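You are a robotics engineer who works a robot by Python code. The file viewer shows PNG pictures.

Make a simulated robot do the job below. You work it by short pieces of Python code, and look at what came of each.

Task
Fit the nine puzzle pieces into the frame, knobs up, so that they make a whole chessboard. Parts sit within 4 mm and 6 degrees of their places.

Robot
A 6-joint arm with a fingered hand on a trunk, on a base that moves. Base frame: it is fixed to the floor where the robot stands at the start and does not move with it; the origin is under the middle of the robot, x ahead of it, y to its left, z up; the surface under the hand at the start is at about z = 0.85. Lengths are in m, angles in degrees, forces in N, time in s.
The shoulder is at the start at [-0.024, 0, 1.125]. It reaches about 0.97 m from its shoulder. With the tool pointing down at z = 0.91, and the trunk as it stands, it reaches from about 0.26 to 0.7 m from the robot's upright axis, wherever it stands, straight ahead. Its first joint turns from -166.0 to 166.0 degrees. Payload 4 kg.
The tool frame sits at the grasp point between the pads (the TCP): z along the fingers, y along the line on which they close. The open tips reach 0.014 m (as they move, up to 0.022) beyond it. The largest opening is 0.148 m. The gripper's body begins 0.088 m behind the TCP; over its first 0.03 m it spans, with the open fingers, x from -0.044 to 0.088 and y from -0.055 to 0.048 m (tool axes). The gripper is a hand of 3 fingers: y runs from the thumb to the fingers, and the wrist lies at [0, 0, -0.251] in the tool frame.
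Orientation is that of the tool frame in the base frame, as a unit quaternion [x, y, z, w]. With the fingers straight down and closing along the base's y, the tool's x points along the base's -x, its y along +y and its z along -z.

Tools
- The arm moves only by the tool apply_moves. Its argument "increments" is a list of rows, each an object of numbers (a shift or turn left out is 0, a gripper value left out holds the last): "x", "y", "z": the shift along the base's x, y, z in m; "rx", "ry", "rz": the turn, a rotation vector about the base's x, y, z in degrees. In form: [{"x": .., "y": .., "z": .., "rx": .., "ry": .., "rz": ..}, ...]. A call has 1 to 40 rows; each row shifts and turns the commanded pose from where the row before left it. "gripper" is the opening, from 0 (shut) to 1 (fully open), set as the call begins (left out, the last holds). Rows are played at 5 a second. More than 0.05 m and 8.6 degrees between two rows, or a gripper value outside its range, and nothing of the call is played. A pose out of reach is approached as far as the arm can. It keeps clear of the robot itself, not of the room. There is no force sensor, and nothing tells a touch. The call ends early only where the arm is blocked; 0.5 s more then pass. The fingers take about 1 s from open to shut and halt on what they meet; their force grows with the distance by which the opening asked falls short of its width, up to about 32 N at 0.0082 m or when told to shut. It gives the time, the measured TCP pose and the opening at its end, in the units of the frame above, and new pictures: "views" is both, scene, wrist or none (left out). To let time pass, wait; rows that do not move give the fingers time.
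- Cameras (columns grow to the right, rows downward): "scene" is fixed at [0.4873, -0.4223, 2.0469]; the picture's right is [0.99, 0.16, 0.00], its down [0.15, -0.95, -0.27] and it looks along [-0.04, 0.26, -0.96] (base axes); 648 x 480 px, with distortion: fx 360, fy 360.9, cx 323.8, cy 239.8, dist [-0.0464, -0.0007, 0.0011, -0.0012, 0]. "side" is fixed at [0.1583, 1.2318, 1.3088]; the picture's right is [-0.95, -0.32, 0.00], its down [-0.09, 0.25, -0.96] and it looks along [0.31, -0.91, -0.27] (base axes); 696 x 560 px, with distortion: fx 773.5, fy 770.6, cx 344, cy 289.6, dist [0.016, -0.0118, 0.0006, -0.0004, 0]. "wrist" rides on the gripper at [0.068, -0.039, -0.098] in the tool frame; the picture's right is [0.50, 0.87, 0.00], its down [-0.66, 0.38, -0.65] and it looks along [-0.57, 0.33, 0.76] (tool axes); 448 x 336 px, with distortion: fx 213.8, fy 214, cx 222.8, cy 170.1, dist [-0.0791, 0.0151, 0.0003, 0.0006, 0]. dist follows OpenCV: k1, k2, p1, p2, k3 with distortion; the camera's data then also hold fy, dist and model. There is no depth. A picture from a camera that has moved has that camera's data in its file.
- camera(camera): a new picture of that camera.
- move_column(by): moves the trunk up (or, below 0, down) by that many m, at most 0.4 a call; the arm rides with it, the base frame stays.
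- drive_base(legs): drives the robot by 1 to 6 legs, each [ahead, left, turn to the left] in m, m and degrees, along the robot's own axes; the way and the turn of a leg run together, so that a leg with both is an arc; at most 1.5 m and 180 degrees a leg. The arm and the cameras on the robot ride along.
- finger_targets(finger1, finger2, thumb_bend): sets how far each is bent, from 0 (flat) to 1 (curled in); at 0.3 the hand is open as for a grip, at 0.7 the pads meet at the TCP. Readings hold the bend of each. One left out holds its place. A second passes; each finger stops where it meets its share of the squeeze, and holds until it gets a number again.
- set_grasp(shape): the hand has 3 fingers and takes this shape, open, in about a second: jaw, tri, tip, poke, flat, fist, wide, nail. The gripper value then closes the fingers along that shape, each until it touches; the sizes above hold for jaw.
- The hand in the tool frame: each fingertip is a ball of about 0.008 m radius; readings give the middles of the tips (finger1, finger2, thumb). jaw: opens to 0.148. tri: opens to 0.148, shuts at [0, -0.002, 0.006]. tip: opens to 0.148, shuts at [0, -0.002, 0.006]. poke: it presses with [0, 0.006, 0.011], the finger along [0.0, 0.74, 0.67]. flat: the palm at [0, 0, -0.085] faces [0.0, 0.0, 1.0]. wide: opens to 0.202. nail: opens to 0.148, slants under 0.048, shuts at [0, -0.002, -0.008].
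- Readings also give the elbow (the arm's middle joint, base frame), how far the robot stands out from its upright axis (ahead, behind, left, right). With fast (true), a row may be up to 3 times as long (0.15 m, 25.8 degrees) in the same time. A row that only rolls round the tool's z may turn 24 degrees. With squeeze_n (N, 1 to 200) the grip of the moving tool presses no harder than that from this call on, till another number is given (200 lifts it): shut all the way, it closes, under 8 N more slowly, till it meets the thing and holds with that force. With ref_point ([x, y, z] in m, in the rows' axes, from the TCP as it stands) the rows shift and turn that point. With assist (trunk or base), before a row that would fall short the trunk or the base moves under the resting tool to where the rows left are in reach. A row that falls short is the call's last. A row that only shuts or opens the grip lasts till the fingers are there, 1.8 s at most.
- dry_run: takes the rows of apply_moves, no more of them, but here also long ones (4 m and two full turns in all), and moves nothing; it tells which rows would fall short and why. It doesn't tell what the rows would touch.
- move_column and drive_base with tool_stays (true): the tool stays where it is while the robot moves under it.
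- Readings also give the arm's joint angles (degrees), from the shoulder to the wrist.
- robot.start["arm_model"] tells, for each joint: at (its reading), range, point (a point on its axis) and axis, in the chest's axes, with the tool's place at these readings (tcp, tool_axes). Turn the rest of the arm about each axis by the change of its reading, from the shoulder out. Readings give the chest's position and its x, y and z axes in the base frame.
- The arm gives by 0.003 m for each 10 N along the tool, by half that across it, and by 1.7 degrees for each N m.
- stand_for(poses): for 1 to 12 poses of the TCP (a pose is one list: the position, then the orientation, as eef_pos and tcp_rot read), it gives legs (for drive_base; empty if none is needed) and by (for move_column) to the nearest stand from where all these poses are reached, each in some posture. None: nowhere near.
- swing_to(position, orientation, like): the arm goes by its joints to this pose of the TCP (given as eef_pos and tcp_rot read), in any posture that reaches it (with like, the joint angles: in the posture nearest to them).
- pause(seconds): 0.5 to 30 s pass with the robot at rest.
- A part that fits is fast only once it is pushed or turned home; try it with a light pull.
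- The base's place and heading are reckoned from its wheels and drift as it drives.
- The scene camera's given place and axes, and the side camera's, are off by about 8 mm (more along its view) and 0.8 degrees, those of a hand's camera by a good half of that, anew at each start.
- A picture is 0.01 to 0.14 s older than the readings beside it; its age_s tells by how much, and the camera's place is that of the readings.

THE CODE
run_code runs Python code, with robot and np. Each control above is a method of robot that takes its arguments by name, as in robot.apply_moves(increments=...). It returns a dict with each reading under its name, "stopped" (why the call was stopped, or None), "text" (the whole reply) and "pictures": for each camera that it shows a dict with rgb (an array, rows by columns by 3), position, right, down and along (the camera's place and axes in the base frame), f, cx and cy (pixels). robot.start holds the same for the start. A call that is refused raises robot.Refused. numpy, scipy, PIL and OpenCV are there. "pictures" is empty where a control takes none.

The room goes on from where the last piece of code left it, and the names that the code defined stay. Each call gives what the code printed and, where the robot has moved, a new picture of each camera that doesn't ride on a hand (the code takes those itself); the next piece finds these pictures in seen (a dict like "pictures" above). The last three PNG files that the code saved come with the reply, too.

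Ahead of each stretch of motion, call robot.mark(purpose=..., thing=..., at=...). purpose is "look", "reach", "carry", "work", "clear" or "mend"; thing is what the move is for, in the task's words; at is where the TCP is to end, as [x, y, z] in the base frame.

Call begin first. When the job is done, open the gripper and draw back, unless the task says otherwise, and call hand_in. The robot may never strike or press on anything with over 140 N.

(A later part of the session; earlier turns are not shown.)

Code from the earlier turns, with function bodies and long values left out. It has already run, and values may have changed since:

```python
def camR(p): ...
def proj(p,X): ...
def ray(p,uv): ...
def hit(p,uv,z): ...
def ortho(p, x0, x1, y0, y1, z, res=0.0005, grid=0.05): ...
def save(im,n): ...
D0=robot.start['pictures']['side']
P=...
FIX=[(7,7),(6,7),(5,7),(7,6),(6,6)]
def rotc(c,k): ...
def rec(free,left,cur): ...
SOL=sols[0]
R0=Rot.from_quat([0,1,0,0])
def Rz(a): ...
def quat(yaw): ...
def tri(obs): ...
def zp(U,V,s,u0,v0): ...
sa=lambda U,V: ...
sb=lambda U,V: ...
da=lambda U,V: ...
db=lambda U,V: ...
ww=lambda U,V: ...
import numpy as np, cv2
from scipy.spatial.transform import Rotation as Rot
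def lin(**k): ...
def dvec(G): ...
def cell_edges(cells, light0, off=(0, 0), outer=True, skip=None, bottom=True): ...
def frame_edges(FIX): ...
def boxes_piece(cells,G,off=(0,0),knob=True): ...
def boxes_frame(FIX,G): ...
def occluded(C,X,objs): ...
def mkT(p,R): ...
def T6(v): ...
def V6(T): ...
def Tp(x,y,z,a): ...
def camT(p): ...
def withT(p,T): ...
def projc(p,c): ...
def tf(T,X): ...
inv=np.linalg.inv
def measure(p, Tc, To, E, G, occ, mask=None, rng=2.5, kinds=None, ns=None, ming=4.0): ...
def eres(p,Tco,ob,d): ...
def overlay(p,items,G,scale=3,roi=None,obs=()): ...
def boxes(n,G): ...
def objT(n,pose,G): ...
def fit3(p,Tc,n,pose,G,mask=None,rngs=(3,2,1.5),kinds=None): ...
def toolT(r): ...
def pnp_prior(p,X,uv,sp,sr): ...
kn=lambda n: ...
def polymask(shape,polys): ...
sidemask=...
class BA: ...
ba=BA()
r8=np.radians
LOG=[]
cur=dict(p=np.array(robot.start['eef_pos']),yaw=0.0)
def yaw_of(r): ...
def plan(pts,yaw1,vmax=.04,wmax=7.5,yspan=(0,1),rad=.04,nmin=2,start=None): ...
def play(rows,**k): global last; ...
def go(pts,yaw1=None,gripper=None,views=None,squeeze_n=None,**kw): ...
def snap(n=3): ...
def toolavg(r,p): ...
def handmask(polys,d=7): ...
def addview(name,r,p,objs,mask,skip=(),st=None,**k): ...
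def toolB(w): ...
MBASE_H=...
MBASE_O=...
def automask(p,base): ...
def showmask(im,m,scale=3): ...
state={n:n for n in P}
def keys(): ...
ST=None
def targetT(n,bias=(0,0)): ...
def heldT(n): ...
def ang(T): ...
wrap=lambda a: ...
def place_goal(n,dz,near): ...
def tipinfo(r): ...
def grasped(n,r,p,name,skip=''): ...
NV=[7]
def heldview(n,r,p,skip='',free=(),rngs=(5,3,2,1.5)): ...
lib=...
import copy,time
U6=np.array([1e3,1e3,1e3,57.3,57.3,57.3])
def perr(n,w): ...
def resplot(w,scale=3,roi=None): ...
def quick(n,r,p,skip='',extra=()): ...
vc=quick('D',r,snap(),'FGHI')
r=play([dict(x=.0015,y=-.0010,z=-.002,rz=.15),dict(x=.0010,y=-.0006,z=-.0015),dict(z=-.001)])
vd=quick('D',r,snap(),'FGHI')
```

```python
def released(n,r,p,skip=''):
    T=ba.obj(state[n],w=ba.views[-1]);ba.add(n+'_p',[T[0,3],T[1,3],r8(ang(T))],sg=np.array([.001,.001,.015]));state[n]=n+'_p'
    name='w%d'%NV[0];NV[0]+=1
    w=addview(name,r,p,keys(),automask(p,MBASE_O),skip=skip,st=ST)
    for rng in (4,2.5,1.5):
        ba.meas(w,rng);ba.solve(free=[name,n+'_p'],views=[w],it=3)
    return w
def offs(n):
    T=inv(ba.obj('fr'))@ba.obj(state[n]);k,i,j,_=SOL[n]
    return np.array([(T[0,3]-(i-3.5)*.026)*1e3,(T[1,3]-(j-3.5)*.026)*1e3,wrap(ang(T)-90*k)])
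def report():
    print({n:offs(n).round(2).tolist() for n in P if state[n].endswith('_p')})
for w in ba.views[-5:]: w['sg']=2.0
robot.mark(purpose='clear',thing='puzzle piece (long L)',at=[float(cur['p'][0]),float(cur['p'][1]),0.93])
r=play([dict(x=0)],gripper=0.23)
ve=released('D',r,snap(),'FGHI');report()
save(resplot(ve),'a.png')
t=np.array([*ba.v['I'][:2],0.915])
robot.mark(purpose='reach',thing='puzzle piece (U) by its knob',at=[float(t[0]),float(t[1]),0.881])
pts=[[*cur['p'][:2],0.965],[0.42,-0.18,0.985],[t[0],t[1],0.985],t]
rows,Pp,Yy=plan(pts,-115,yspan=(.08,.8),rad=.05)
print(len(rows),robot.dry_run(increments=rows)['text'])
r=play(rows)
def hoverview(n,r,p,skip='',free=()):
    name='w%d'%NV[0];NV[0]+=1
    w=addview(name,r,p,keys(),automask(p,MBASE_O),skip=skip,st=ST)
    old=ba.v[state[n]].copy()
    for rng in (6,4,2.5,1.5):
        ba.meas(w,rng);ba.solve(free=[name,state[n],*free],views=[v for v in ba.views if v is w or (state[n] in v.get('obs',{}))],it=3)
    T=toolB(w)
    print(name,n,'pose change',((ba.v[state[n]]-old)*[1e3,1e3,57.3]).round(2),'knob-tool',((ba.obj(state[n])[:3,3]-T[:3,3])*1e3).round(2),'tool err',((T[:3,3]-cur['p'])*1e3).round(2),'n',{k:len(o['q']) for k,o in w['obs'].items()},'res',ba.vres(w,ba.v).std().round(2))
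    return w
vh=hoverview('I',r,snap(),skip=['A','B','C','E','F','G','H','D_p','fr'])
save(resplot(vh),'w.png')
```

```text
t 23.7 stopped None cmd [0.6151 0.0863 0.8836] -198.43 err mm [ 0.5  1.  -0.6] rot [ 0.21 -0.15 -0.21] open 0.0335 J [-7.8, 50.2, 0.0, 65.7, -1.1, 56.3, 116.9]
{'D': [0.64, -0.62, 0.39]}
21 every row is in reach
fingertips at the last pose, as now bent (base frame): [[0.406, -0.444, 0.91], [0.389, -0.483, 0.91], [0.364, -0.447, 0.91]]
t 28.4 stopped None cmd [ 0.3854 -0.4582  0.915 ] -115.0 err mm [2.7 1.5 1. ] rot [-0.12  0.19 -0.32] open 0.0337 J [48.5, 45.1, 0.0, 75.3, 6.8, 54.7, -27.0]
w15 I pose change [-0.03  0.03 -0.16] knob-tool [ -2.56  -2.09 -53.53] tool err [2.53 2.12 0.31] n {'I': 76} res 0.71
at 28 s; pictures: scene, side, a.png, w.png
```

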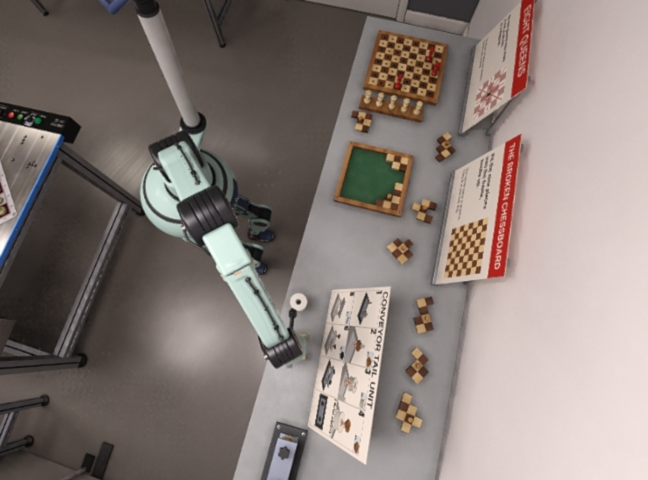

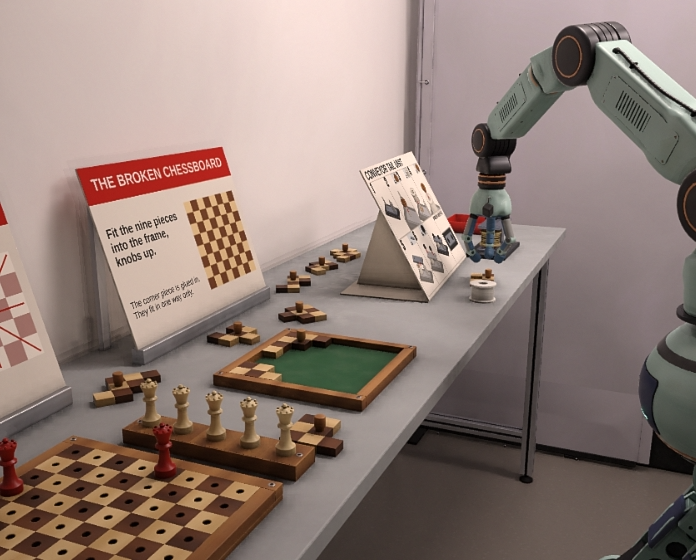

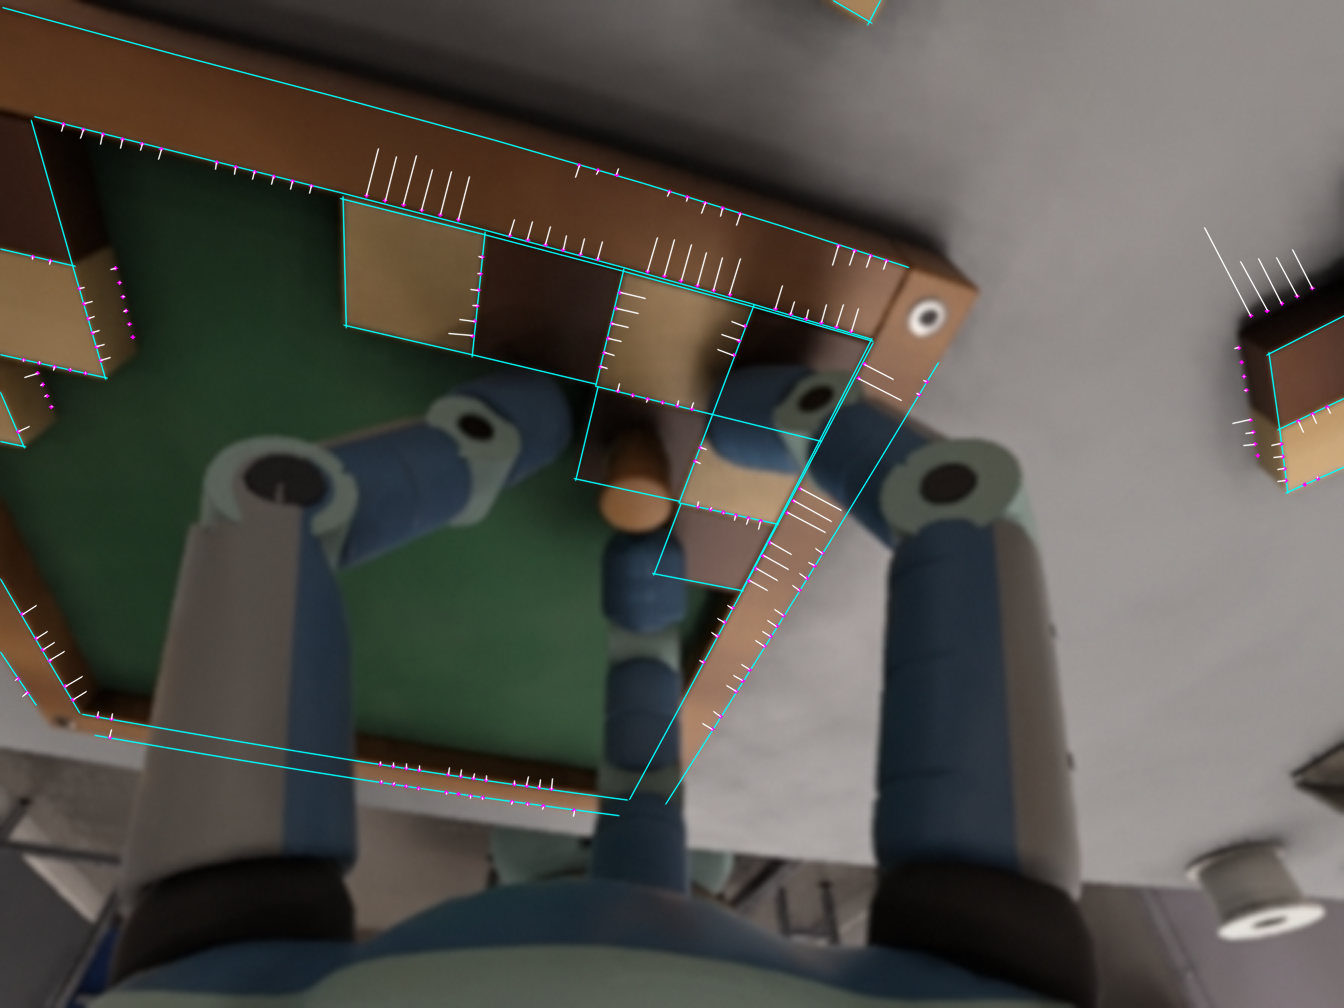

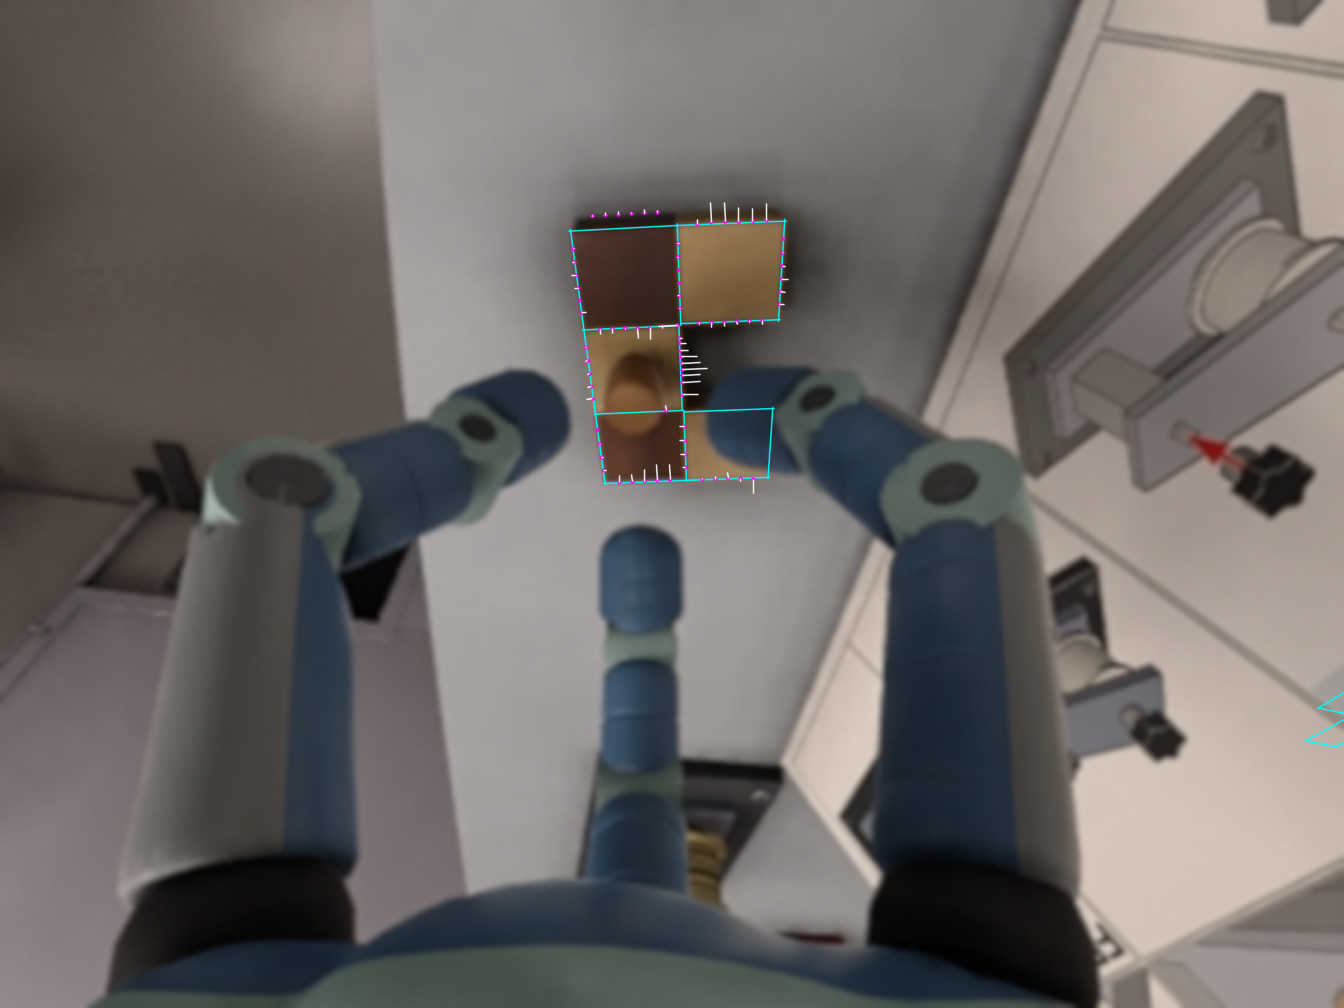

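```python
lib=lib.replace("    if mask is not None: ok&=","""    isout=np.array([m[2][:3] in('top','fin') for m in meta])
    for dd in(.0015,.0032):
        ok&=~(isout&occluded(Tc[:3,3],tf(To,X+np.array([0,0,-8e-4])+nr*dd),occ))
    if mask is not None: ok&=""")
exec(lib)
HH=np.array([-.0001,.0005,.0168])
def grip(n,w,skip):
    T=toolB(w);K=ba.obj(state[n]);off=T[:3,3]-cur['p']
    t=K[:3,3]+[0,0,.0190]-(Rz(cur['yaw'])*R0).apply([HH[0],HH[1],0])-off
    a0=ang(K)-ang(T@mkT([0,0,0],R0))
    go([t])
    r=play([dict(x=0)],gripper=0.045);tipinfo(r)
    ba.add(n+'_h',[*HH,0,0,r8(wrap(a0))],sg=np.array([.0005,.0005,.0007,.015,.015,.08]));state[n]=n+'_h'
    p=snap();name='w%d'%NV[0];NV[0]+=1
    w=addview(name,r,p,keys(),automask(p,MBASE_H),skip=skip,st=ST)
    # coarse search over the turn in the hand
    best=None;x0=ba.v[n+'_h'].copy()
    for da_ in(0,-3,3,-6,6):
        ba.v[n+'_h']=x0+[0,0,0,0,0,r8(da_)]
        for rng in(4,3,2,1.5):
            ba.meas(w,rng);ba.solve(free=[name,n+'_h'],views=[w],it=2)
        ob=w['obs'].get(n+'_h')
        if ob is None: continue
        e=eres(p,inv(ba.cam(w))@ba.obj(n+'_h',w=w),ob,dvec(ba.G()));sc_=(ob['g']*np.exp(-(e/.5)**2)).sum()
        if best is None or sc_>best[0]*1.02: best=(sc_,ba.v[n+'_h'].copy())
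    ba.v[n+'_h']=best[1]
    for rng in(2,1.5):
        ba.meas(w,rng);ba.solve(free=[name,n+'_h'],views=[w],it=3)
    print(name,'in hand',(ba.v[n+'_h']*U6).round(2),'+-',(ba.sd[n+'_h']*U6).round(2),'turn by grip',round(wrap(np.degrees(ba.v[n+'_h'][5])-a0),2),{k:len(o['q']) for k,o in w['obs'].items()})
    return w
vg=grip('I',vh,['A','B','C','E','F','G','H','D_p','fr'])
save(showmask(resplot(vg),vg['mask']),'w.png')
```

```text
t 29.5 stopped None cmd [ 0.3825 -0.46    0.8805] -115.0 err mm [2.2 1.2 1.7] rot [-0.16  0.04 -0.32] open 0.0337 J [48.6, 47.9, 0.0, 76.2, 7.2, 51.0, -27.7]
t 30.5 stopped None cmd [ 0.3825 -0.46    0.8805] -115.0 err mm [2.5 1.2 2. ] rot [-0.16  0.04 -0.32] open 0.0147 J [48.6, 47.9, 0.0, 76.2, 7.1, 51.0, -27.6]
tips r [12.5 11.6 10. ] centre [0.5 1.4] R 11.5 [0.69, 0.68, 0.67]
w16 in hand [ -0.25   1.34  16.5    1.7    0.26 125.56] +- [0.08 0.07 0.18 0.23 0.24 0.08] turn by grip 2.86 {'I_h': 39}
at 31 s; pictures: scene, side, w.png
```

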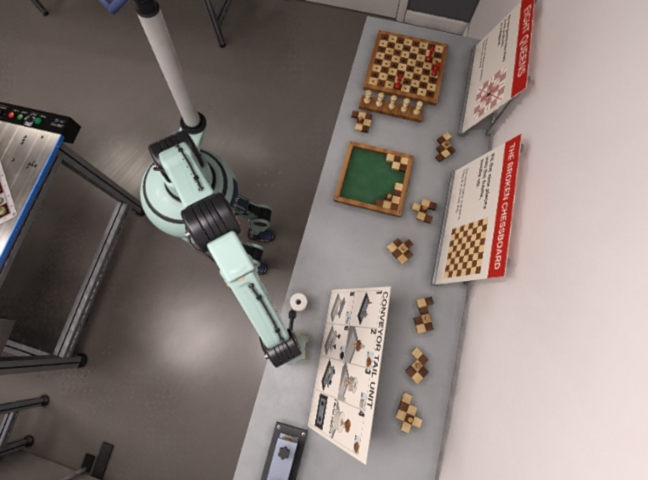

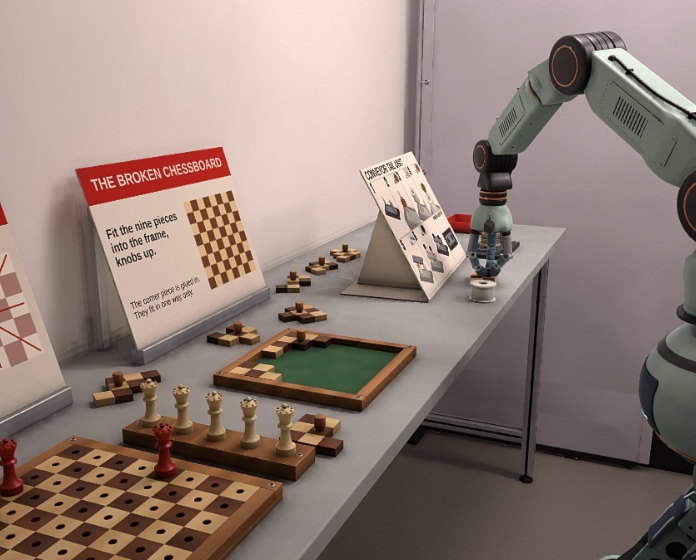

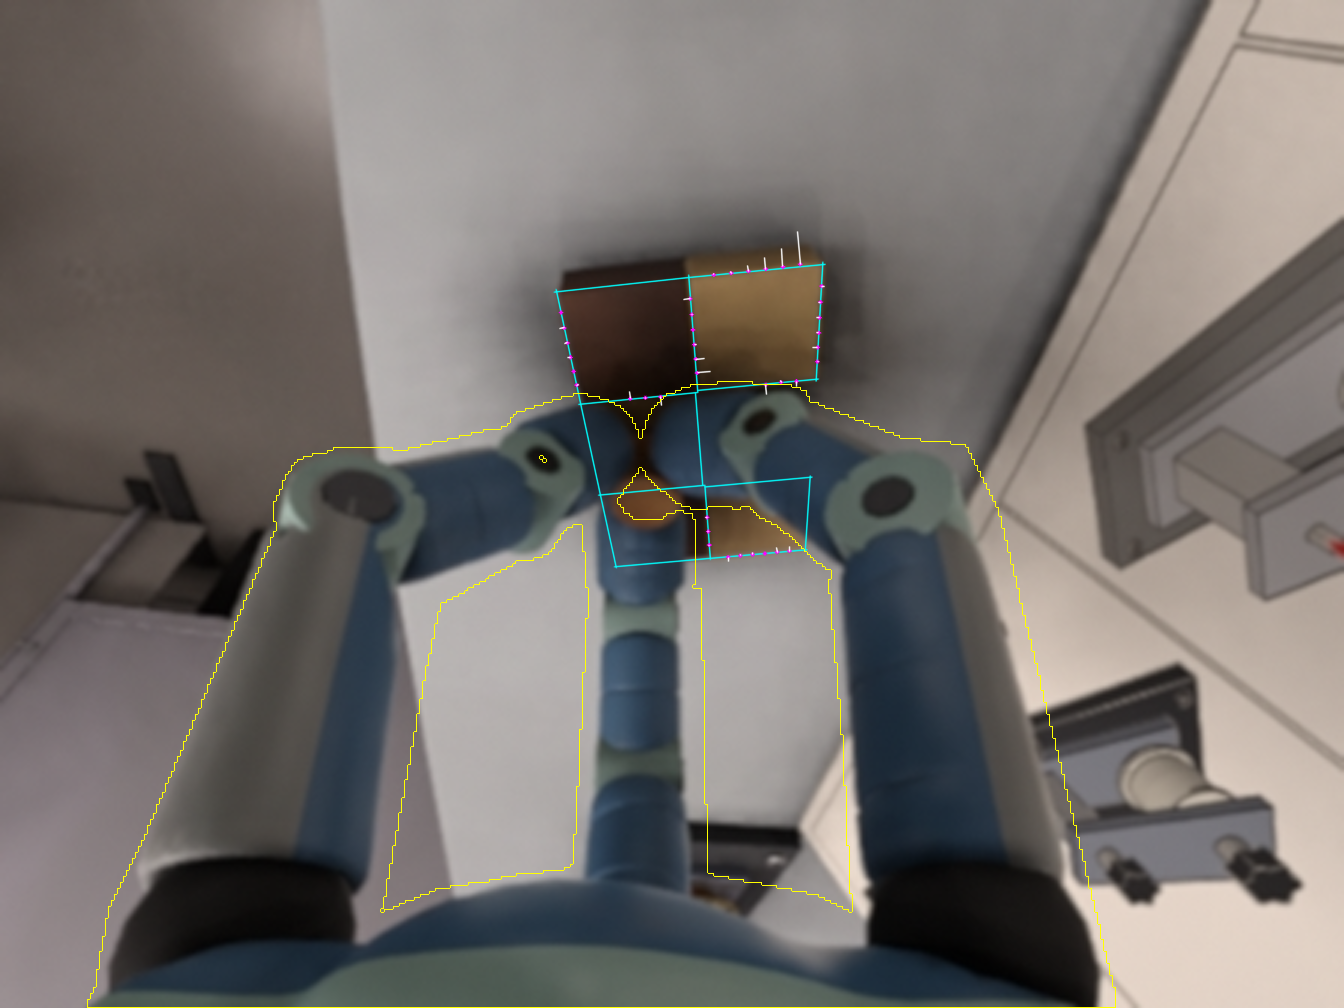

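```python
from scipy.optimize import minimize
OWN={c:'#' for c in FIX}
for n in P:
    for c in SOL[n][3]: OWN[c]=n
CON=[]   # (piece, other, normal, point in frame coords, nominal gap)
for (i,j),n in OWN.items():
    if n=='#': continue
    for dx,dy in((1,0),(0,1),(-1,0),(0,-1)):
        o=OWN.get((i+dx,j+dy),'W')
        if o==n or (o in P and o<n): continue
        for t in(-.5,.5):
            CON.append((n,o,np.array([dx,dy]),np.array([i-3.5+dx*.5-dy*t,j-3.5+dy*.5+dx*t])*26))
KN={n:np.array([SOL[n][1]-3.5,SOL[n][2]-3.5])*26 for n in P}
def disp(n,X,pt):
    if n not in P: return np.zeros(2)
    r_=pt-KN[n];return X[n][:2]+r8(X[n][2])*np.array([-r_[1],r_[0]])
def gaps(X): return np.array([1.0-(disp(a,X,pt)-disp(b,X,pt))@nr for a,b,nr,pt in CON])
def layout(now=None):
    X={n:offs(n) for n in P if state[n].endswith('_p')};fr=[n for n in P if n not in X]
    def f(v):
        Y=dict(X);Y.update({n:v[3*k:3*k+3] for k,n in enumerate(fr)});return np.exp(-gaps(Y)/.35).sum()+.01*(v**2).sum()
    v=minimize(f,np.zeros(3*len(fr))).x;X.update({n:v[3*k:3*k+3] for k,n in enumerate(fr)});return X
def gapinfo(n,x):
    X={m:offs(m) for m in P if state[m].endswith('_p')};X[n]=x;out={}
    for a,b,nr,pt in CON:
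        if n in(a,b) and all(q in X or q not in P for q in(a,b)):
            g=1.0-(disp(a,X,pt)-disp(b,X,pt))@nr;d=nr if a==n else -nr
            k={(1,0):'+x',(-1,0):'-x',(0,1):'+y',(0,-1):'-y'}[tuple(d)];o=b if a==n else a
            if k not in out or g<out[k][0]: out[k]=(round(float(g),2),o)
    return out
GOAL={}
def targetT(n,bias=None):
    k,i,j,_=SOL[n];b=GOAL.get(n,np.zeros(3));return ba.obj('fr')@Tp((i-3.5)*.026+b[0]*1e-3,(j-3.5)*.026+b[1]*1e-3,0,k*np.pi/2+r8(b[2]))
def heldoffs(n,w):
    T=inv(ba.obj('fr'))@ba.obj(state[n],w=w);k,i,j,_=SOL[n]
    # offset of the piece's underside
    q=tf(T,np.array([0,0,-.008]))
    return np.array([(q[0]-(i-3.5)*.026)*1e3,(q[1]-(j-3.5)*.026)*1e3,wrap(ang(T)-90*k)])
def perr(n,w):
    Tt=targetT(n);Tn=ba.obj(state[n],w=w);u=np.array([0,0,-.008])
    e=tf(Tn,u)-tf(Tt,u);ey=wrap(ang(Tn)-ang(Tt));tilt=Tn[:3,2]
    cs=np.array([[(i+a)*.026,(j+b)*.026,-.0115] for i,j in P[n]['c'] for a in(-.48,.48) for b in(-.48,.48)])
    dc=tf(Tn,cs)-tf(Tt,cs)
    print(n,'err mm',(e*1e3).round(2),'yaw',round(ey,2),'tilt',np.degrees(tilt[:2]).round(2),'z range',(dc[:,2].min()*1e3).round(1),(dc[:,2].max()*1e3).round(1),'gaps',gapinfo(n,heldoffs(n,w)))
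    return e,ey,dc
GOAL=layout();print({n:v.round(2).tolist() for n,v in GOAL.items()},gaps(GOAL).min())
def carryview(n,r,skip,hv,refine=True):
    name='w%d'%NV[0];NV[0]+=1;p=snap()
    w=addview(name,r,p,keys(),automask(p,MBASE_H),skip=skip,st=ST)
    x0=ba.v[n+'_h'].copy()
    for rng in (5,3,2,1.5):
        ba.meas(w,rng);ba.solve(free=[name,n+'_h'],views=[w],it=3)
    print(name,'in hand (this view)',(ba.v[n+'_h']*U6).round(2),{k:len(o['q']) for k,o in w['obs'].items()},'tool err',((toolB(w)[:3,3]-cur['p'])*1e3).round(2),'sd',(ba.sd[name]*U6).round(2))
    if refine:
        hv.append(w);ba.solve(free=[name,n+'_h'],views=hv,it=4);print('   joint',(ba.v[n+'_h']*U6).round(2))
    else: ba.v[n+'_h']=x0
    return w
hv=[vg]
g,yw=place_goal('I',0.024,-115-105);g=g-[.001,.001,.001]
robot.mark(purpose='carry',thing='puzzle piece (U) to its corner of the frame',at=[float(g[0]),float(g[1]),float(g[2]-.023)])
rows,Pp,Yy=plan([[*cur['p'][:2],0.965],[g[0]-.02,g[1]-.12,0.965],[g[0],g[1],0.95],g],yw,yspan=(.15,.9),rad=.045)
print(yw,len(rows),robot.dry_run(increments=rows)['text'])
r=play(rows);tipinfo(r)
vc=carryview('I',r,list('FGH'),hv);e,ey,dc=perr('I',vc)
save(resplot(vc),'w.png')
```

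```text
{'D': [0.64, -0.62, 0.39], 'A': [0.14, -0.09, 0.02], 'B': [0.07, -0.03, 0.05], 'C': [0.04, -0.03, 0.02], 'E': [0.1, -0.02, 0.03], 'F': [0.13, -0.18, 0.17], 'G': [0.02, -0.03, 0.01], 'H': [0.3, -0.13, -0.1], 'I': [0.01, -0.02, 0.01]} 0.09923748264965893
-220.23350351255976 23 every row is in reach
fingertips at the last pose, as now bent (base frame): [[0.504, 0.243, 0.904], [0.487, 0.257, 0.904], [0.506, 0.263, 0.904]]
t 35.6 stopped None cmd [0.4988 0.2541 0.9075] -220.23 err mm [2.3 1.5 1.3] rot [ 0.18 -0.19 -0.11] open 0.0141 J [-26.2, 39.5, 0.0, 84.5, -4.3, 49.1, 159.1]
tips r [11.8 13.3 10. ] centre [-0.8  1.8] R 11.8 [0.69, 0.68, 0.67]
w17 in hand (this view) [ -0.75   2.18  17.01   2.     0.87 123.89] {'fr': 68, 'A': 55, 'I_h': 31} tool err [2.32 0.71 0.62] sd [0.09 0.07 0.09 0.05 0.07 0.02]
   joint [ -0.62   2.06  17.08   1.73   1.39 124.11]
I err mm [ 0.91 -0.49 23.04] yaw -1.59 tilt [-2.25 -0.52] z range 21.1 24.7 gaps {'+y': (0.36, 'W'), '-x': (0.88, 'W')}
at 36 s; pictures: scene, side, w.png
```

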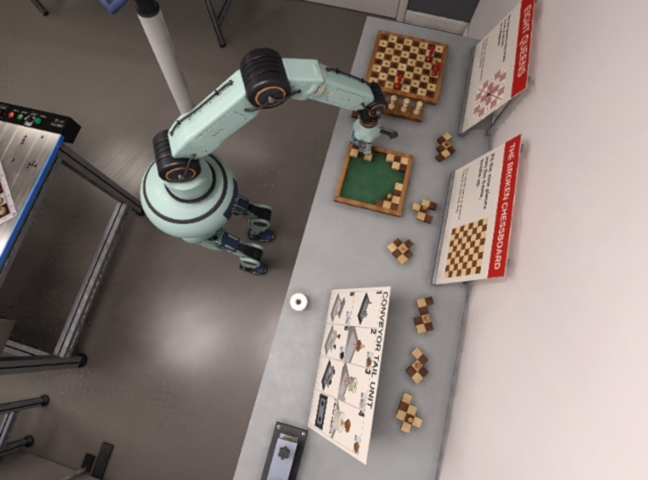

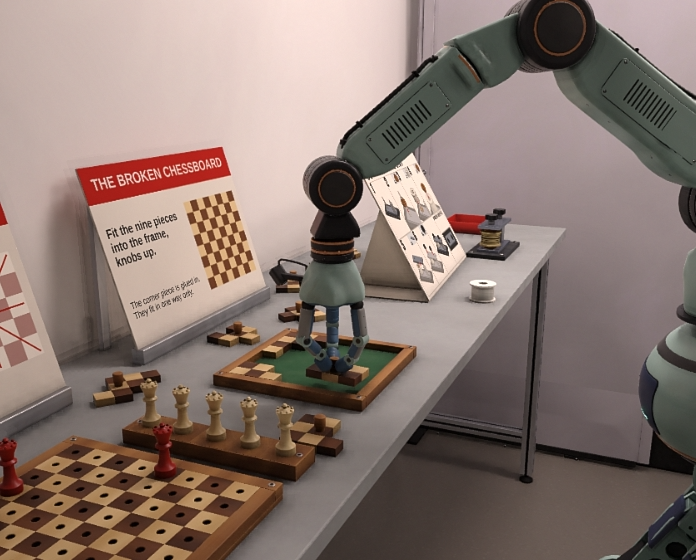

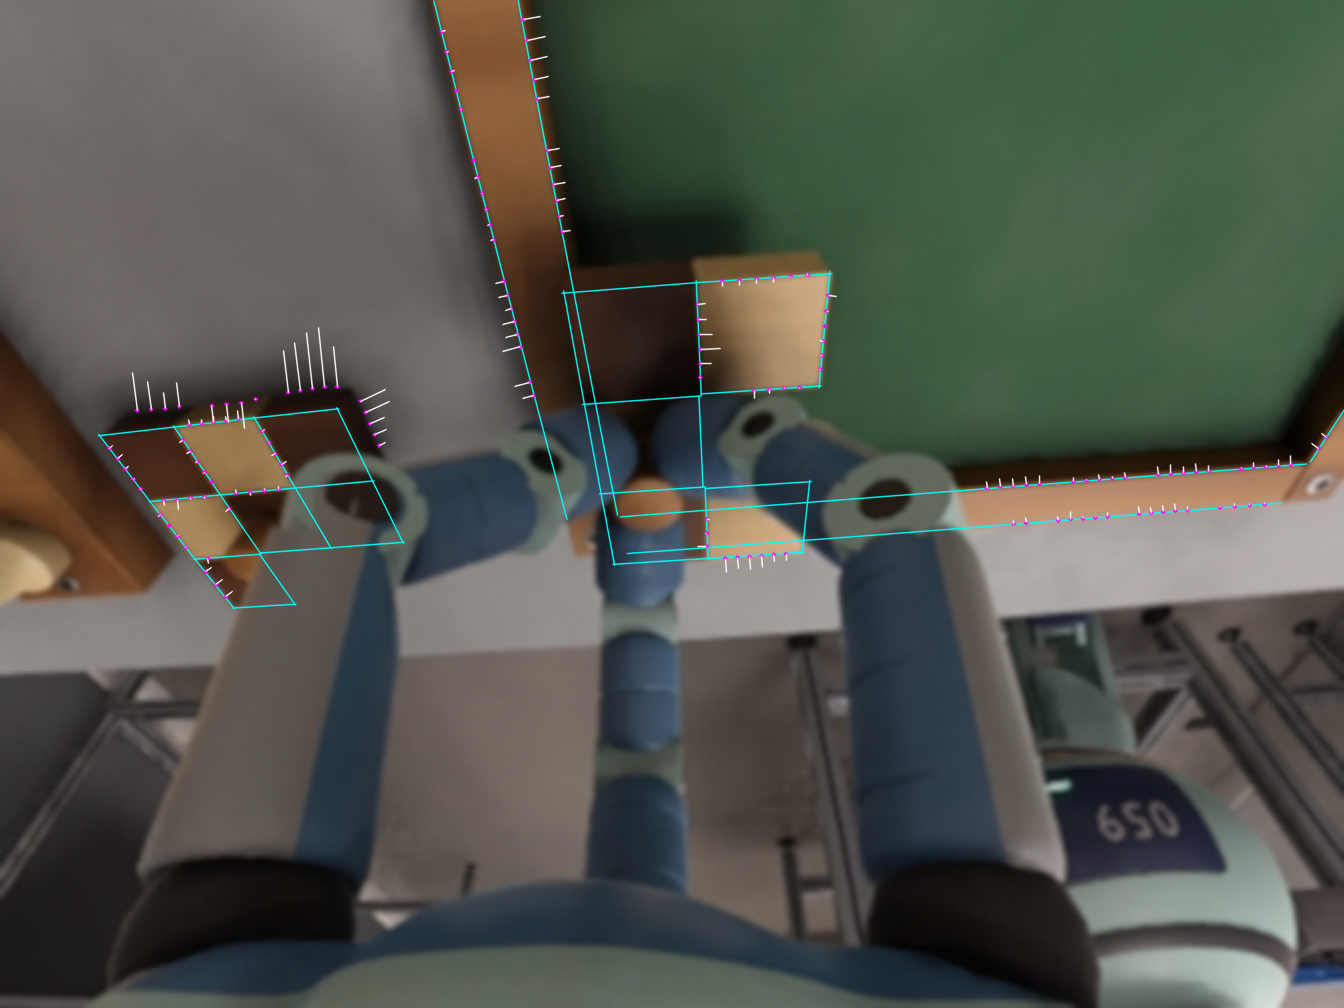

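```python
_obj=BA.obj;_deps=BA.deps
def obj2(s,key,v=None,w=None):
    if key.endswith('_h') and w is not None and 'wv' in w: w=w['wv']
    return _obj(s,key,v,w)
def deps2(s,w):
    d=_deps(s,w)
    if 'wv' in w: d|={w['wv']['name'],'he',w['wv'].get('st')}
    return d
BA.obj=obj2;BA.deps=deps2
def snapc(c,n=3):
    ps=[robot.camera(camera=c)['pictures'][c] for _ in range(n)]
    p=dict(ps[-1]);p['rgb']=np.mean([q['rgb'] for q in ps],0).round().astype(np.uint8);return p
def fixedmask(p,Tc,Ttool,rt=0.016):
    # hide the fingers and the hand
    m=np.zeros(p['rgb'].shape[:2],np.uint8);Ti=inv(Tc)
    for az in(-90,30,150):
        u=np.array([np.cos(r8(az)),np.sin(r8(az)),0])
        K=[(rt,.006,.0105),(rt+.018,-.007,.011),(rt+.03,-.035,.012),(.04,-.085,.012)]
        for (r0,z0,a0),(r1,z1,a1) in zip(K,K[1:]):
            for t in np.linspace(0,1,8):
                c=tf(Ti@Ttool,u*(r0+(r1-r0)*t)+[0,0,z0+(z1-z0)*t]);q=projc(p,c)
                cv2.circle(m,tuple(q.round().astype(int)),int(np.ceil(p['f']*a0/c[2]+1.5)),1,-1)
    for z in np.arange(-.09,-.3,-.02):
        c=tf(Ti@Ttool,np.array([0,0,z]));cv2.circle(m,tuple(projc(p,c).round().astype(int)),int(p['f']*.055/c[2]),1,-1)
    return m>0
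def sideview(wv,objs,skip=(),rt=.013):
    p=snapc('side');w=dict(p=p,cam='side',T0=camT(D0),objs=list(objs),skip=list(skip),wv=wv,sg=1.3)
    w['mask']=fixedmask(p,ba.cam(w),toolB(wv),rt)|sidemask
    w['kinds']={k:['in','top','bot'] for k in objs if k.endswith('_h')}
    ba.views.append(w);return w
def holdfit(n,wv,side=True,extra=()):
    vs_=[wv,*extra]
    if side:
        sv=sideview(wv,['fr']+[k for k in state.values() if k[-2:] in('_p','_h')]);vs_.append(sv);wv['sv']=sv
    for rng in(2,1.5):
        for w in vs_: ba.meas(w,rng)
        ba.solve(free=[wv['name'],n+'_h'],views=vs_,it=3)
    print('   with side',(ba.v[n+'_h']*U6).round(2),'+-',(ba.sd[n+'_h']*U6).round(2),{k:len(o['q']) for k,o in vs_[-1]['obs'].items()})
    return vs_[-1]
def roi_at(w,X,hw=55,hh=40):
    q=projc(w['p'],tf(inv(ba.cam(w)),X)).round().astype(int);return (q[0]-hw,q[1]-hh,q[0]+hw,q[1]+hh)
vg['skip'].append('I_h');vg['obs']={}
ba.prior['I_h']=(np.array([-.0005,.0018,.0168,0,0,ba.v['I_h'][5]]),np.array([.0008,.0008,.0008,.025,.025,.08]))
sv=holdfit('I',vc);e,ey,dc=perr('I',vc)
save(resplot(sv,10,roi_at(sv,ba.obj('I_h',w=vc)[:3,3])),'a.png')
```

```text
with side [ -0.8    2.25  17.03   2.14   0.74 123.9 ] +- [0.09 0.08 0.22 0.35 0.28 0.08] {'fr': 74, 'D_p': 6, 'I_h': 11}
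I err mm [ 0.63 -0.41 23.09] yaw -1.78 tilt [-2.   -1.26] z range 20.9 24.7 gaps {'+y': (0.17, 'W'), '-x': (0.47, 'W')}
at 36 s; pictures: a.png
```

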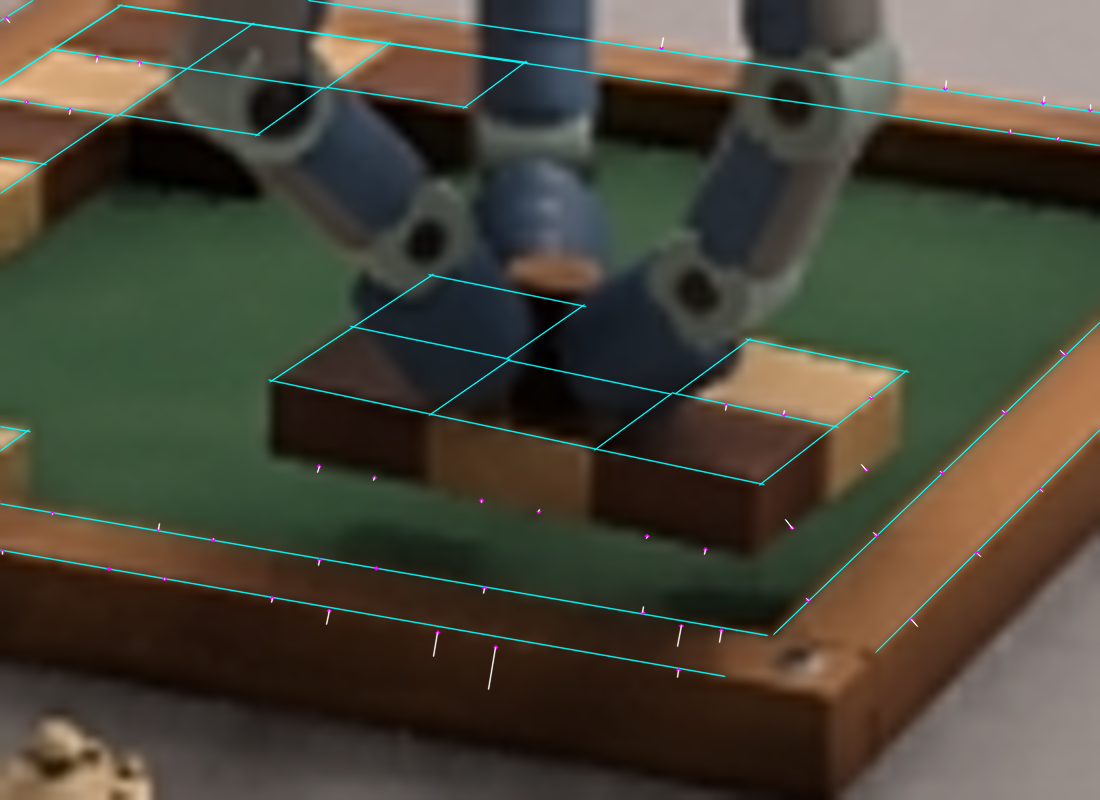

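```python
cur['tilt']=np.zeros(2)
def Rcmd(yaw,tilt): return Rot.from_rotvec([tilt[0],tilt[1],0],degrees=True)*Rz(yaw)*R0
def decomp(R):
    z=-R.as_matrix()[:,2];ax=np.cross([0,0,1.],z);s=np.linalg.norm(ax)
    tl=ax/max(s,1e-12)*np.degrees(np.arcsin(s));M=(Rot.from_rotvec(tl,degrees=True).inv()*R*R0.inv()).as_matrix()
    return np.degrees(np.arctan2(M[1,0],M[0,0])),tl[:2]
def mkrows(Pp,Yy,Tt):
    Rs=[Rcmd(y,t) for y,t in zip(Yy,Tt)];rows=[]
    for k in range(1,len(Pp)):
        d=Pp[k]-Pp[k-1];w=(Rs[k]*Rs[k-1].inv()).as_rotvec(degrees=True)
        rows.append(dict(x=float(d[0]),y=float(d[1]),z=float(d[2]),rx=float(w[0]),ry=float(w[1]),rz=float(w[2])))
    return rows
_plan=plan
def plan(pts,yaw1,tilt1=(0,0),**kw):
    st=kw.get('start') or cur
    _,Pp,Yy=_plan(pts,yaw1,**kw);n=len(Pp)-1
    f=np.clip((np.arange(n+1)/n-.2)/.5,0,1) if n>8 else np.arange(n+1)/n
    Tt=st['tilt']+(np.array(tilt1)-st['tilt'])*f[:,None]
    return mkrows(Pp,Yy,Tt),Pp,Yy
def play(rows,**k):
    r=robot.apply_moves(increments=rows,**k);global last;last=r
    R=Rcmd(cur['yaw'],cur['tilt']);p=cur['p'].copy();yaw=cur['yaw']
    for q in rows:
        p=p+[q.get(a,0) for a in 'xyz'];R=Rot.from_rotvec([q.get(a,0) for a in('rx','ry','rz')],degrees=True)*R
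        y,tl=decomp(R);yaw=yaw+wrap(y-yaw)
    cur.update(p=p,yaw=yaw,tilt=tl)
    LOG.append((copy.deepcopy(cur),{a:b for a,b in r.items() if a!='text'}))
    e=(Rot.from_quat(r['tcp_rot'])*R.inv()).as_rotvec(degrees=True)
    print('t',r['time'],'stopped',r['stopped'],'cmd',cur['p'].round(4),round(cur['yaw'],2),cur['tilt'].round(1),'err mm',((np.array(r['eef_pos'])-cur['p'])*1000).round(1),'rot',e.round(2),'open',r['opening'],'J',r['joint angles'])
    return r
def stT():
    return Tp(*ba.v[ST]) if ST else np.eye(4)
def align(n,w,dz,fr=(.55,.9,1.),fz=None,level=True,extra=(0,0),gain=1.):
    # move so that the held piece is at its goal, dz above the felt
    Tn=toolB(w);Tt=targetT(n).copy();Tt[2,3]+=dz;Tt[:2,3]+=np.array(extra)*1e-3
    Tpn=ba.obj(state[n],w=w)
    if not level:
        Tt[:3,:3]=Rz(wrap(ang(Tt)-ang(Tpn))).as_matrix()@Tpn[:3,:3];Tt[:3,3]+=(np.eye(3)-Tt[:3,:3])@np.array([0,0,-.008])
    Td=Tt@inv(Tpn)@Tn;Si=stT()[:3,:3].T
    dp=Si@(Td[:3,3]-Tn[:3,3]);dR=Rot.from_matrix(Si@Td[:3,:3]@Tn[:3,:3].T@Si.T)
    dp[:2]*=gain
    y,tl=decomp(dR*Rcmd(cur['yaw'],cur['tilt']));y=cur['yaw']+wrap(y-cur['yaw'])
    f=np.r_[0,fr];fz=np.r_[0,fz if fz is not None else np.arange(1,len(f))/(len(f)-1)]
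    Pp=cur['p']+np.c_[f*dp[0],f*dp[1],fz*dp[2]]
    print('  move mm',(dp*1e3).round(2),'turn',dR.as_rotvec(degrees=True).round(2))
    return play(mkrows(Pp,cur['yaw']+(y-cur['yaw'])*f,cur['tilt']+(tl-cur['tilt'])*f[:,None]))
def look(n,r,skip,hv=None,side=True):
    w=carryview(n,r,skip,[],refine=False)
    sv=holdfit(n,w,side,extra=hv or ());perr(n,w);return w
r=align('I',vc,0.0145)
vd=look('I',r,list('FGH'),[vc,sv])
save(resplot(vd),'w.png')
```

```text
move mm [ 0.19  1.04 -8.7 ] turn [-1.29  1.98  1.81]
t 36.6 stopped None cmd [0.499  0.2551 0.8988] -218.43 [-1.3  2. ] err mm [-0.4  0.5  1.4] rot [ 0.26 -0.13 -0.01] open 0.0141 J [-26.5, 41.6, 0.0, 82.2, -4.6, 51.7, 157.7]
w18 in hand (this view) [ -0.78   2.29  16.98   2.28   0.5  124.09] {'fr': 64, 'A': 62, 'I_h': 31} tool err [0.59 0.74 0.66] sd [0.08 0.06 0.09 0.05 0.06 0.02]
   with side [ -0.78   2.27  16.93   2.28   0.6  124.01] +- [0.06 0.06 0.16 0.25 0.2  0.06] {'fr': 72, 'D_p': 6, 'I_h': 10}
I err mm [-1.68  0.03 14.69] yaw 0.16 tilt [-0.02 -0.26] z range 14.5 14.7 gaps {'+y': (1.01, 'W'), '-x': (-0.7, 'W')}
at 37 s; pictures: scene, side, w.png
```

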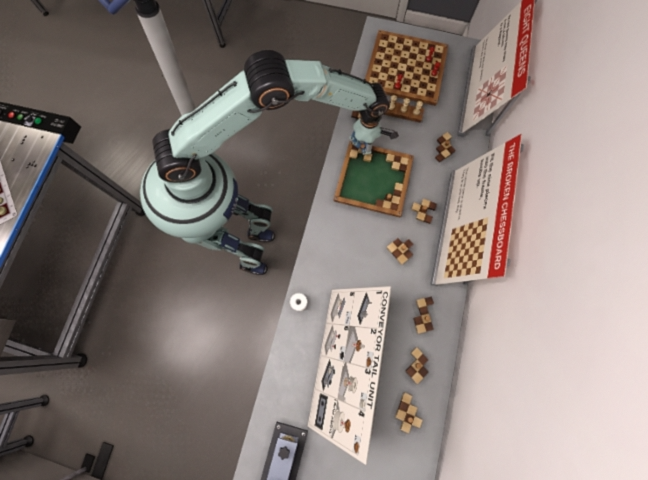

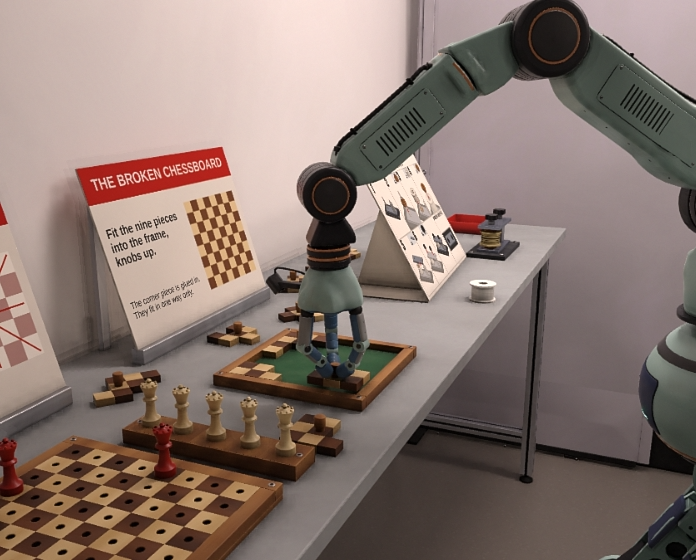

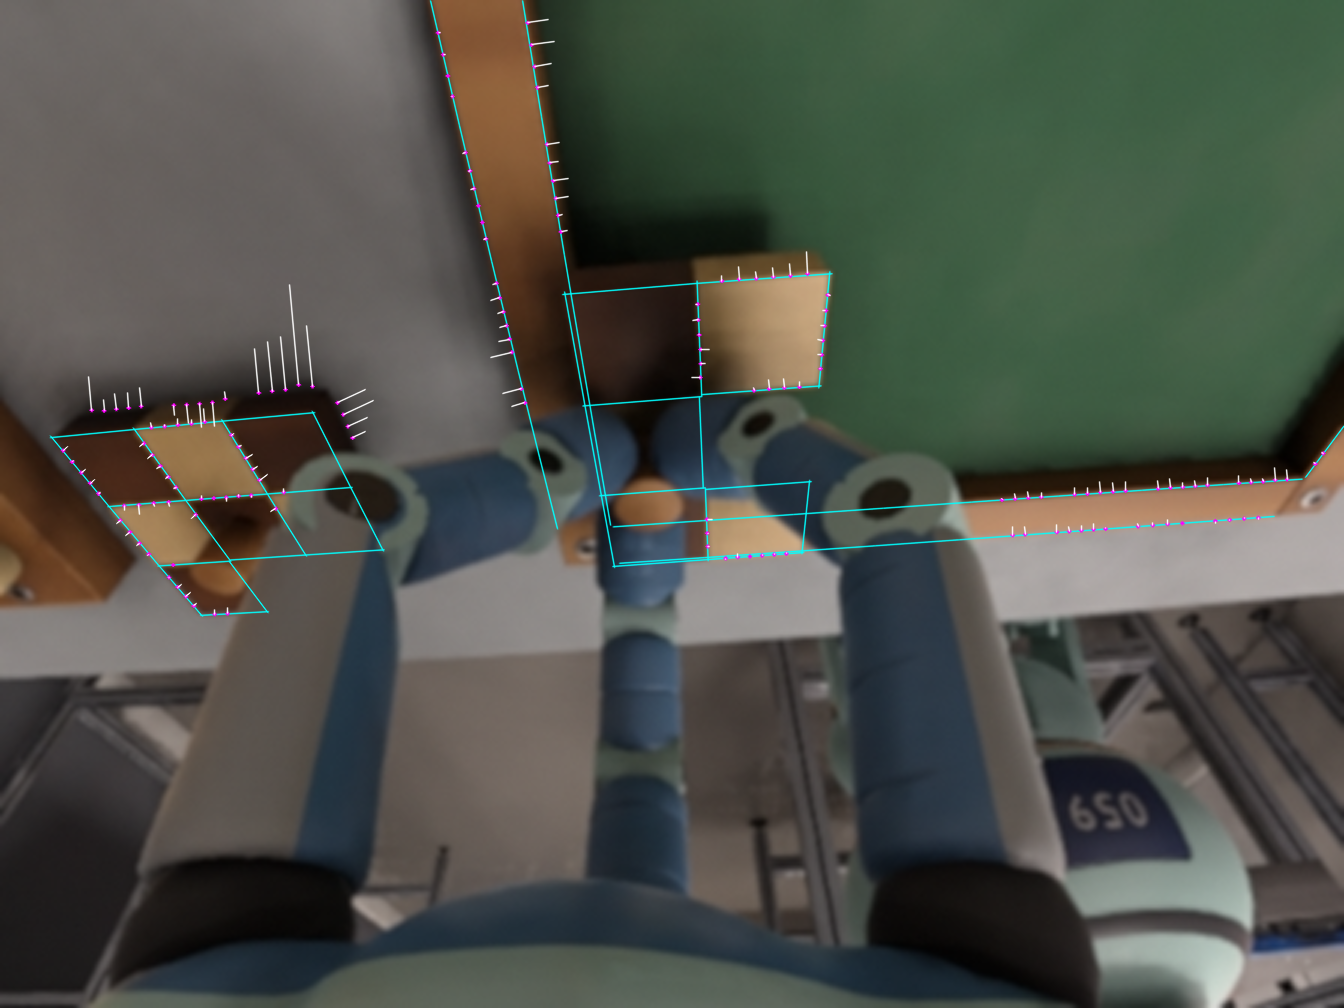

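```python
AM=robot.start['arm_model'];JI=[0,1,3,4,5,6]
qat=np.array(AM['at'])[JI];Pj=np.array(AM['point'])[JI];Aj=np.array(AM['axis'])[JI];Aj/=np.linalg.norm(Aj,axis=1,keepdims=True)
u_,_,v_=np.linalg.svd(np.array(AM['tool_axes']).T);Tt0=mkT(AM['tcp'],u_@v_)
def chestT(r):
    u,_,v=np.linalg.svd(np.array(r['chest axes']).T);return mkT(r['chest position'],u@v)
def fk(q,Tch):
    T=Tch.copy();ax=[];pt=[]
    for k in range(6):
        ax.append(T[:3,:3]@Aj[k]);pt.append(tf(T,Pj[k]))
        R=Rot.from_rotvec(Aj[k]*r8(q[k]-qat[k])).as_matrix();T=T@mkT(Pj[k]-R@Pj[k],R)
    T=T@Tt0;ax=np.array(ax);pt=np.array(pt)
    return T,np.r_[np.cross(ax,T[:3,3]-pt).T,ax.T]*np.pi/180,pt
def ik(Td,q,Tch):
    q=np.array(q,float)
    for _ in range(12):
        T,J,_=fk(q,Tch);e=np.r_[Td[:3,3]-T[:3,3],Rot.from_matrix(Td[:3,:3]@T[:3,:3].T).as_rotvec()]
        if np.abs(e).max()<1e-7: break
        q+=np.clip(np.linalg.solve(J,e),-15,15)
    return q
def cmdT(c): return mkT(c['p'],Rcmd(c['yaw'],c.get('tilt',(0,0))))
# table: joint change of each logged move beside the joint error seen at its end
rowsT=[];qprev=qat.copy();Tch=chestT(robot.start)
wviews=[w for w in ba.views if 'tool' in w]
for c,r_ in LOG:
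    q=ik(cmdT(c),np.array(r_['joint angles'])[JI],Tch);T,J,_=fk(q,Tch)
    cand=[w for w in wviews if np.linalg.norm(w['tool'][:3,3]-np.array(r_['eef_pos']))<.0012 and abs(wrap(ang(w['tool'])-ang(toolT(r_))))<1]
    s='%5.1f dq '%r_['time']+' '.join('%7.2f'%x for x in q-qprev)
    if cand:
        Tm=toolB(cand[-1]);e=np.r_[Tm[:3,3]-T[:3,3],Rot.from_matrix(Tm[:3,:3]@T[:3,:3].T).as_rotvec()]
        s+='  %4s eq '%cand[-1]['name']+' '.join('%6.2f'%x for x in np.linalg.solve(J,e))
    s+='  read '+' '.join('%5.2f'%x for x in np.array(r_['joint angles'])[JI]-q)
    print(s);qprev=q
```

```text
2.5 dq  -19.33   31.87   -9.62   -2.29  -23.00   -0.52    w1 eq   0.20  -0.30  -0.11   0.29   0.43  -0.21  read  0.20 -0.26 -0.17  0.20  0.36 -0.11
  3.9 dq   -0.75    6.76    2.98    0.10   -9.74    0.51    w2 eq   0.27  -0.09  -0.13   0.26   0.18  -0.30  read  0.35 -0.02 -0.14  0.30  0.11 -0.32
  4.6 dq   -0.02    2.16    0.43    0.08   -2.59   -0.09    w3 eq   0.13  -0.10  -0.04   0.20  -0.02  -0.03  read  0.17  0.12 -0.38  0.21  0.20 -0.13
  6.1 dq    0.00    0.00   -0.00    0.00    0.00   -0.00    w3 eq   0.13  -0.10  -0.04   0.20  -0.02  -0.03  read  0.17  0.02 -0.28  0.21  0.20 -0.13
 10.1 dq  -14.48   16.02  -38.28   -2.70   22.28  123.32    w4 eq  -0.29  -0.21   0.08  -0.42   0.21   0.56  read -0.25 -0.00 -0.30 -0.28  0.43  0.45
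 12.1 dq   13.21  -20.72   39.75    2.33  -19.07   -1.73    w5 eq  -0.21   0.10  -0.45   0.04   0.55   0.42  read -0.06  0.12 -0.55  0.18  0.60  0.18
 13.2 dq    0.26    3.70    0.76    0.18   -4.46   -0.45    w6 eq  -0.19   0.26  -0.41   0.05   0.36   0.43  read -0.12  0.12 -0.42  0.10  0.56  0.13
 14.5 dq    0.00   -0.00    0.00    0.00   -0.00   -0.00    w6 eq  -0.19   0.26  -0.41   0.05   0.36   0.43  read -0.12  0.22 -0.52  0.10  0.56  0.13
 15.6 dq    0.04   -2.82   -0.20   -0.08    3.02    0.07  read -0.16  0.04 -0.52  0.08  0.74  0.17
 19.1 dq  -13.70   20.11  -40.44   -2.46   20.36  113.57  read  0.04  0.22 -0.58  0.15  0.17 -0.41
 19.8 dq    0.10   -0.10    0.67    0.01   -0.56    0.21   w11 eq   0.01   0.17  -0.54   0.22   0.18  -0.18  read  0.04  0.23 -0.74  0.14  0.34 -0.22
 21.6 dq   -0.06    0.63    0.74   -0.03   -1.36   -0.00   w12 eq   0.00   0.06  -0.30   0.21   0.04  -0.04  read  0.10  0.20 -0.48  0.17  0.20 -0.12
 22.6 dq    0.18    0.76   -0.75    0.03   -0.01   -0.34   w13 eq  -0.10  -0.03  -0.10   0.16  -0.06   0.20  read  0.02  0.24 -0.52  0.14  0.20  0.03
 23.7 dq   -0.00    0.00    0.00    0.00   -0.00   -0.00   w14 eq  -0.02   0.15  -0.24   0.19  -0.12   0.14  read  0.02  0.24 -0.52  0.14  0.00  0.03
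 28.4 dq   56.65   -4.98    9.50    8.26   -1.81 -144.54   w15 eq  -0.42  -0.07   0.00  -0.40  -0.03   0.88  read -0.33  0.12 -0.42 -0.22  0.22  0.67
 29.5 dq   -0.00    2.96    0.58    0.34   -3.51   -0.55   w16 eq  -0.33  -0.15   0.08  -0.21  -0.08   0.77  read -0.23 -0.03 -0.11 -0.16  0.03  0.52
 30.5 dq    0.00   -0.00    0.00   -0.00    0.00    0.00  read -0.23 -0.03 -0.11 -0.26  0.03  0.62
 35.6 dq  -75.18   -8.61    8.76  -11.83   -2.09  187.56   w17 eq   0.07   0.20  -0.54   0.12   0.24  -0.02  read  0.16  0.18 -0.56  0.17  0.22 -0.23
 36.6 dq   -0.17    2.26   -2.82   -0.24    2.93   -1.52   w18 eq   0.01  -0.04  -0.06   0.13  -0.06  -0.01  read  0.03  0.02 -0.04  0.11 -0.11 -0.11
at 37 s; pictures: none, as the robot has not moved
```

```python
r=align('I',vd,0.0045,fr=(1,1,1,1),fz=(.08,.35,.7,1),level=False,extra=(1.0,-.5))
ve=look('I',r,list('FGH'),[vc,sv,vd,vd['sv']])
save(resplot(ve),'w.png')
```

```text
move mm [  2.69  -0.53 -10.19] turn [ 0.    0.   -0.16]
t 37.7 stopped None cmd [0.5017 0.2546 0.8886] -218.59 [-1.3  2. ] err mm [ 1.6 -0.3 -0.8] rot [ 0.   -0.16  0.16] open 0.0141 J [-26.2, 43.0, 0.0, 81.5, -4.6, 51.0, 157.5]
w19 in hand (this view) [ -0.8    2.34  17.04   1.97   0.55 123.77] {'fr': 71, 'A': 59, 'I_h': 25} tool err [ 1.82  0.12 -0.02] sd [0.19 0.06 0.18 0.05 0.06 0.04]
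   with side [ -0.78   2.29  16.97   2.26   0.64 123.94] +- [0.05 0.05 0.14 0.23 0.18 0.05] {'fr': 71, 'D_p': 5, 'I_h': 4}
I err mm [ 2.14 -1.15  3.72] yaw 0.14 tilt [ 0.04 -0.17] z range 3.6 3.8 gaps {'+y': (1.88, 'W'), '-x': (3.2, 'W')}
at 38 s; pictures: scene, side, w.png
```

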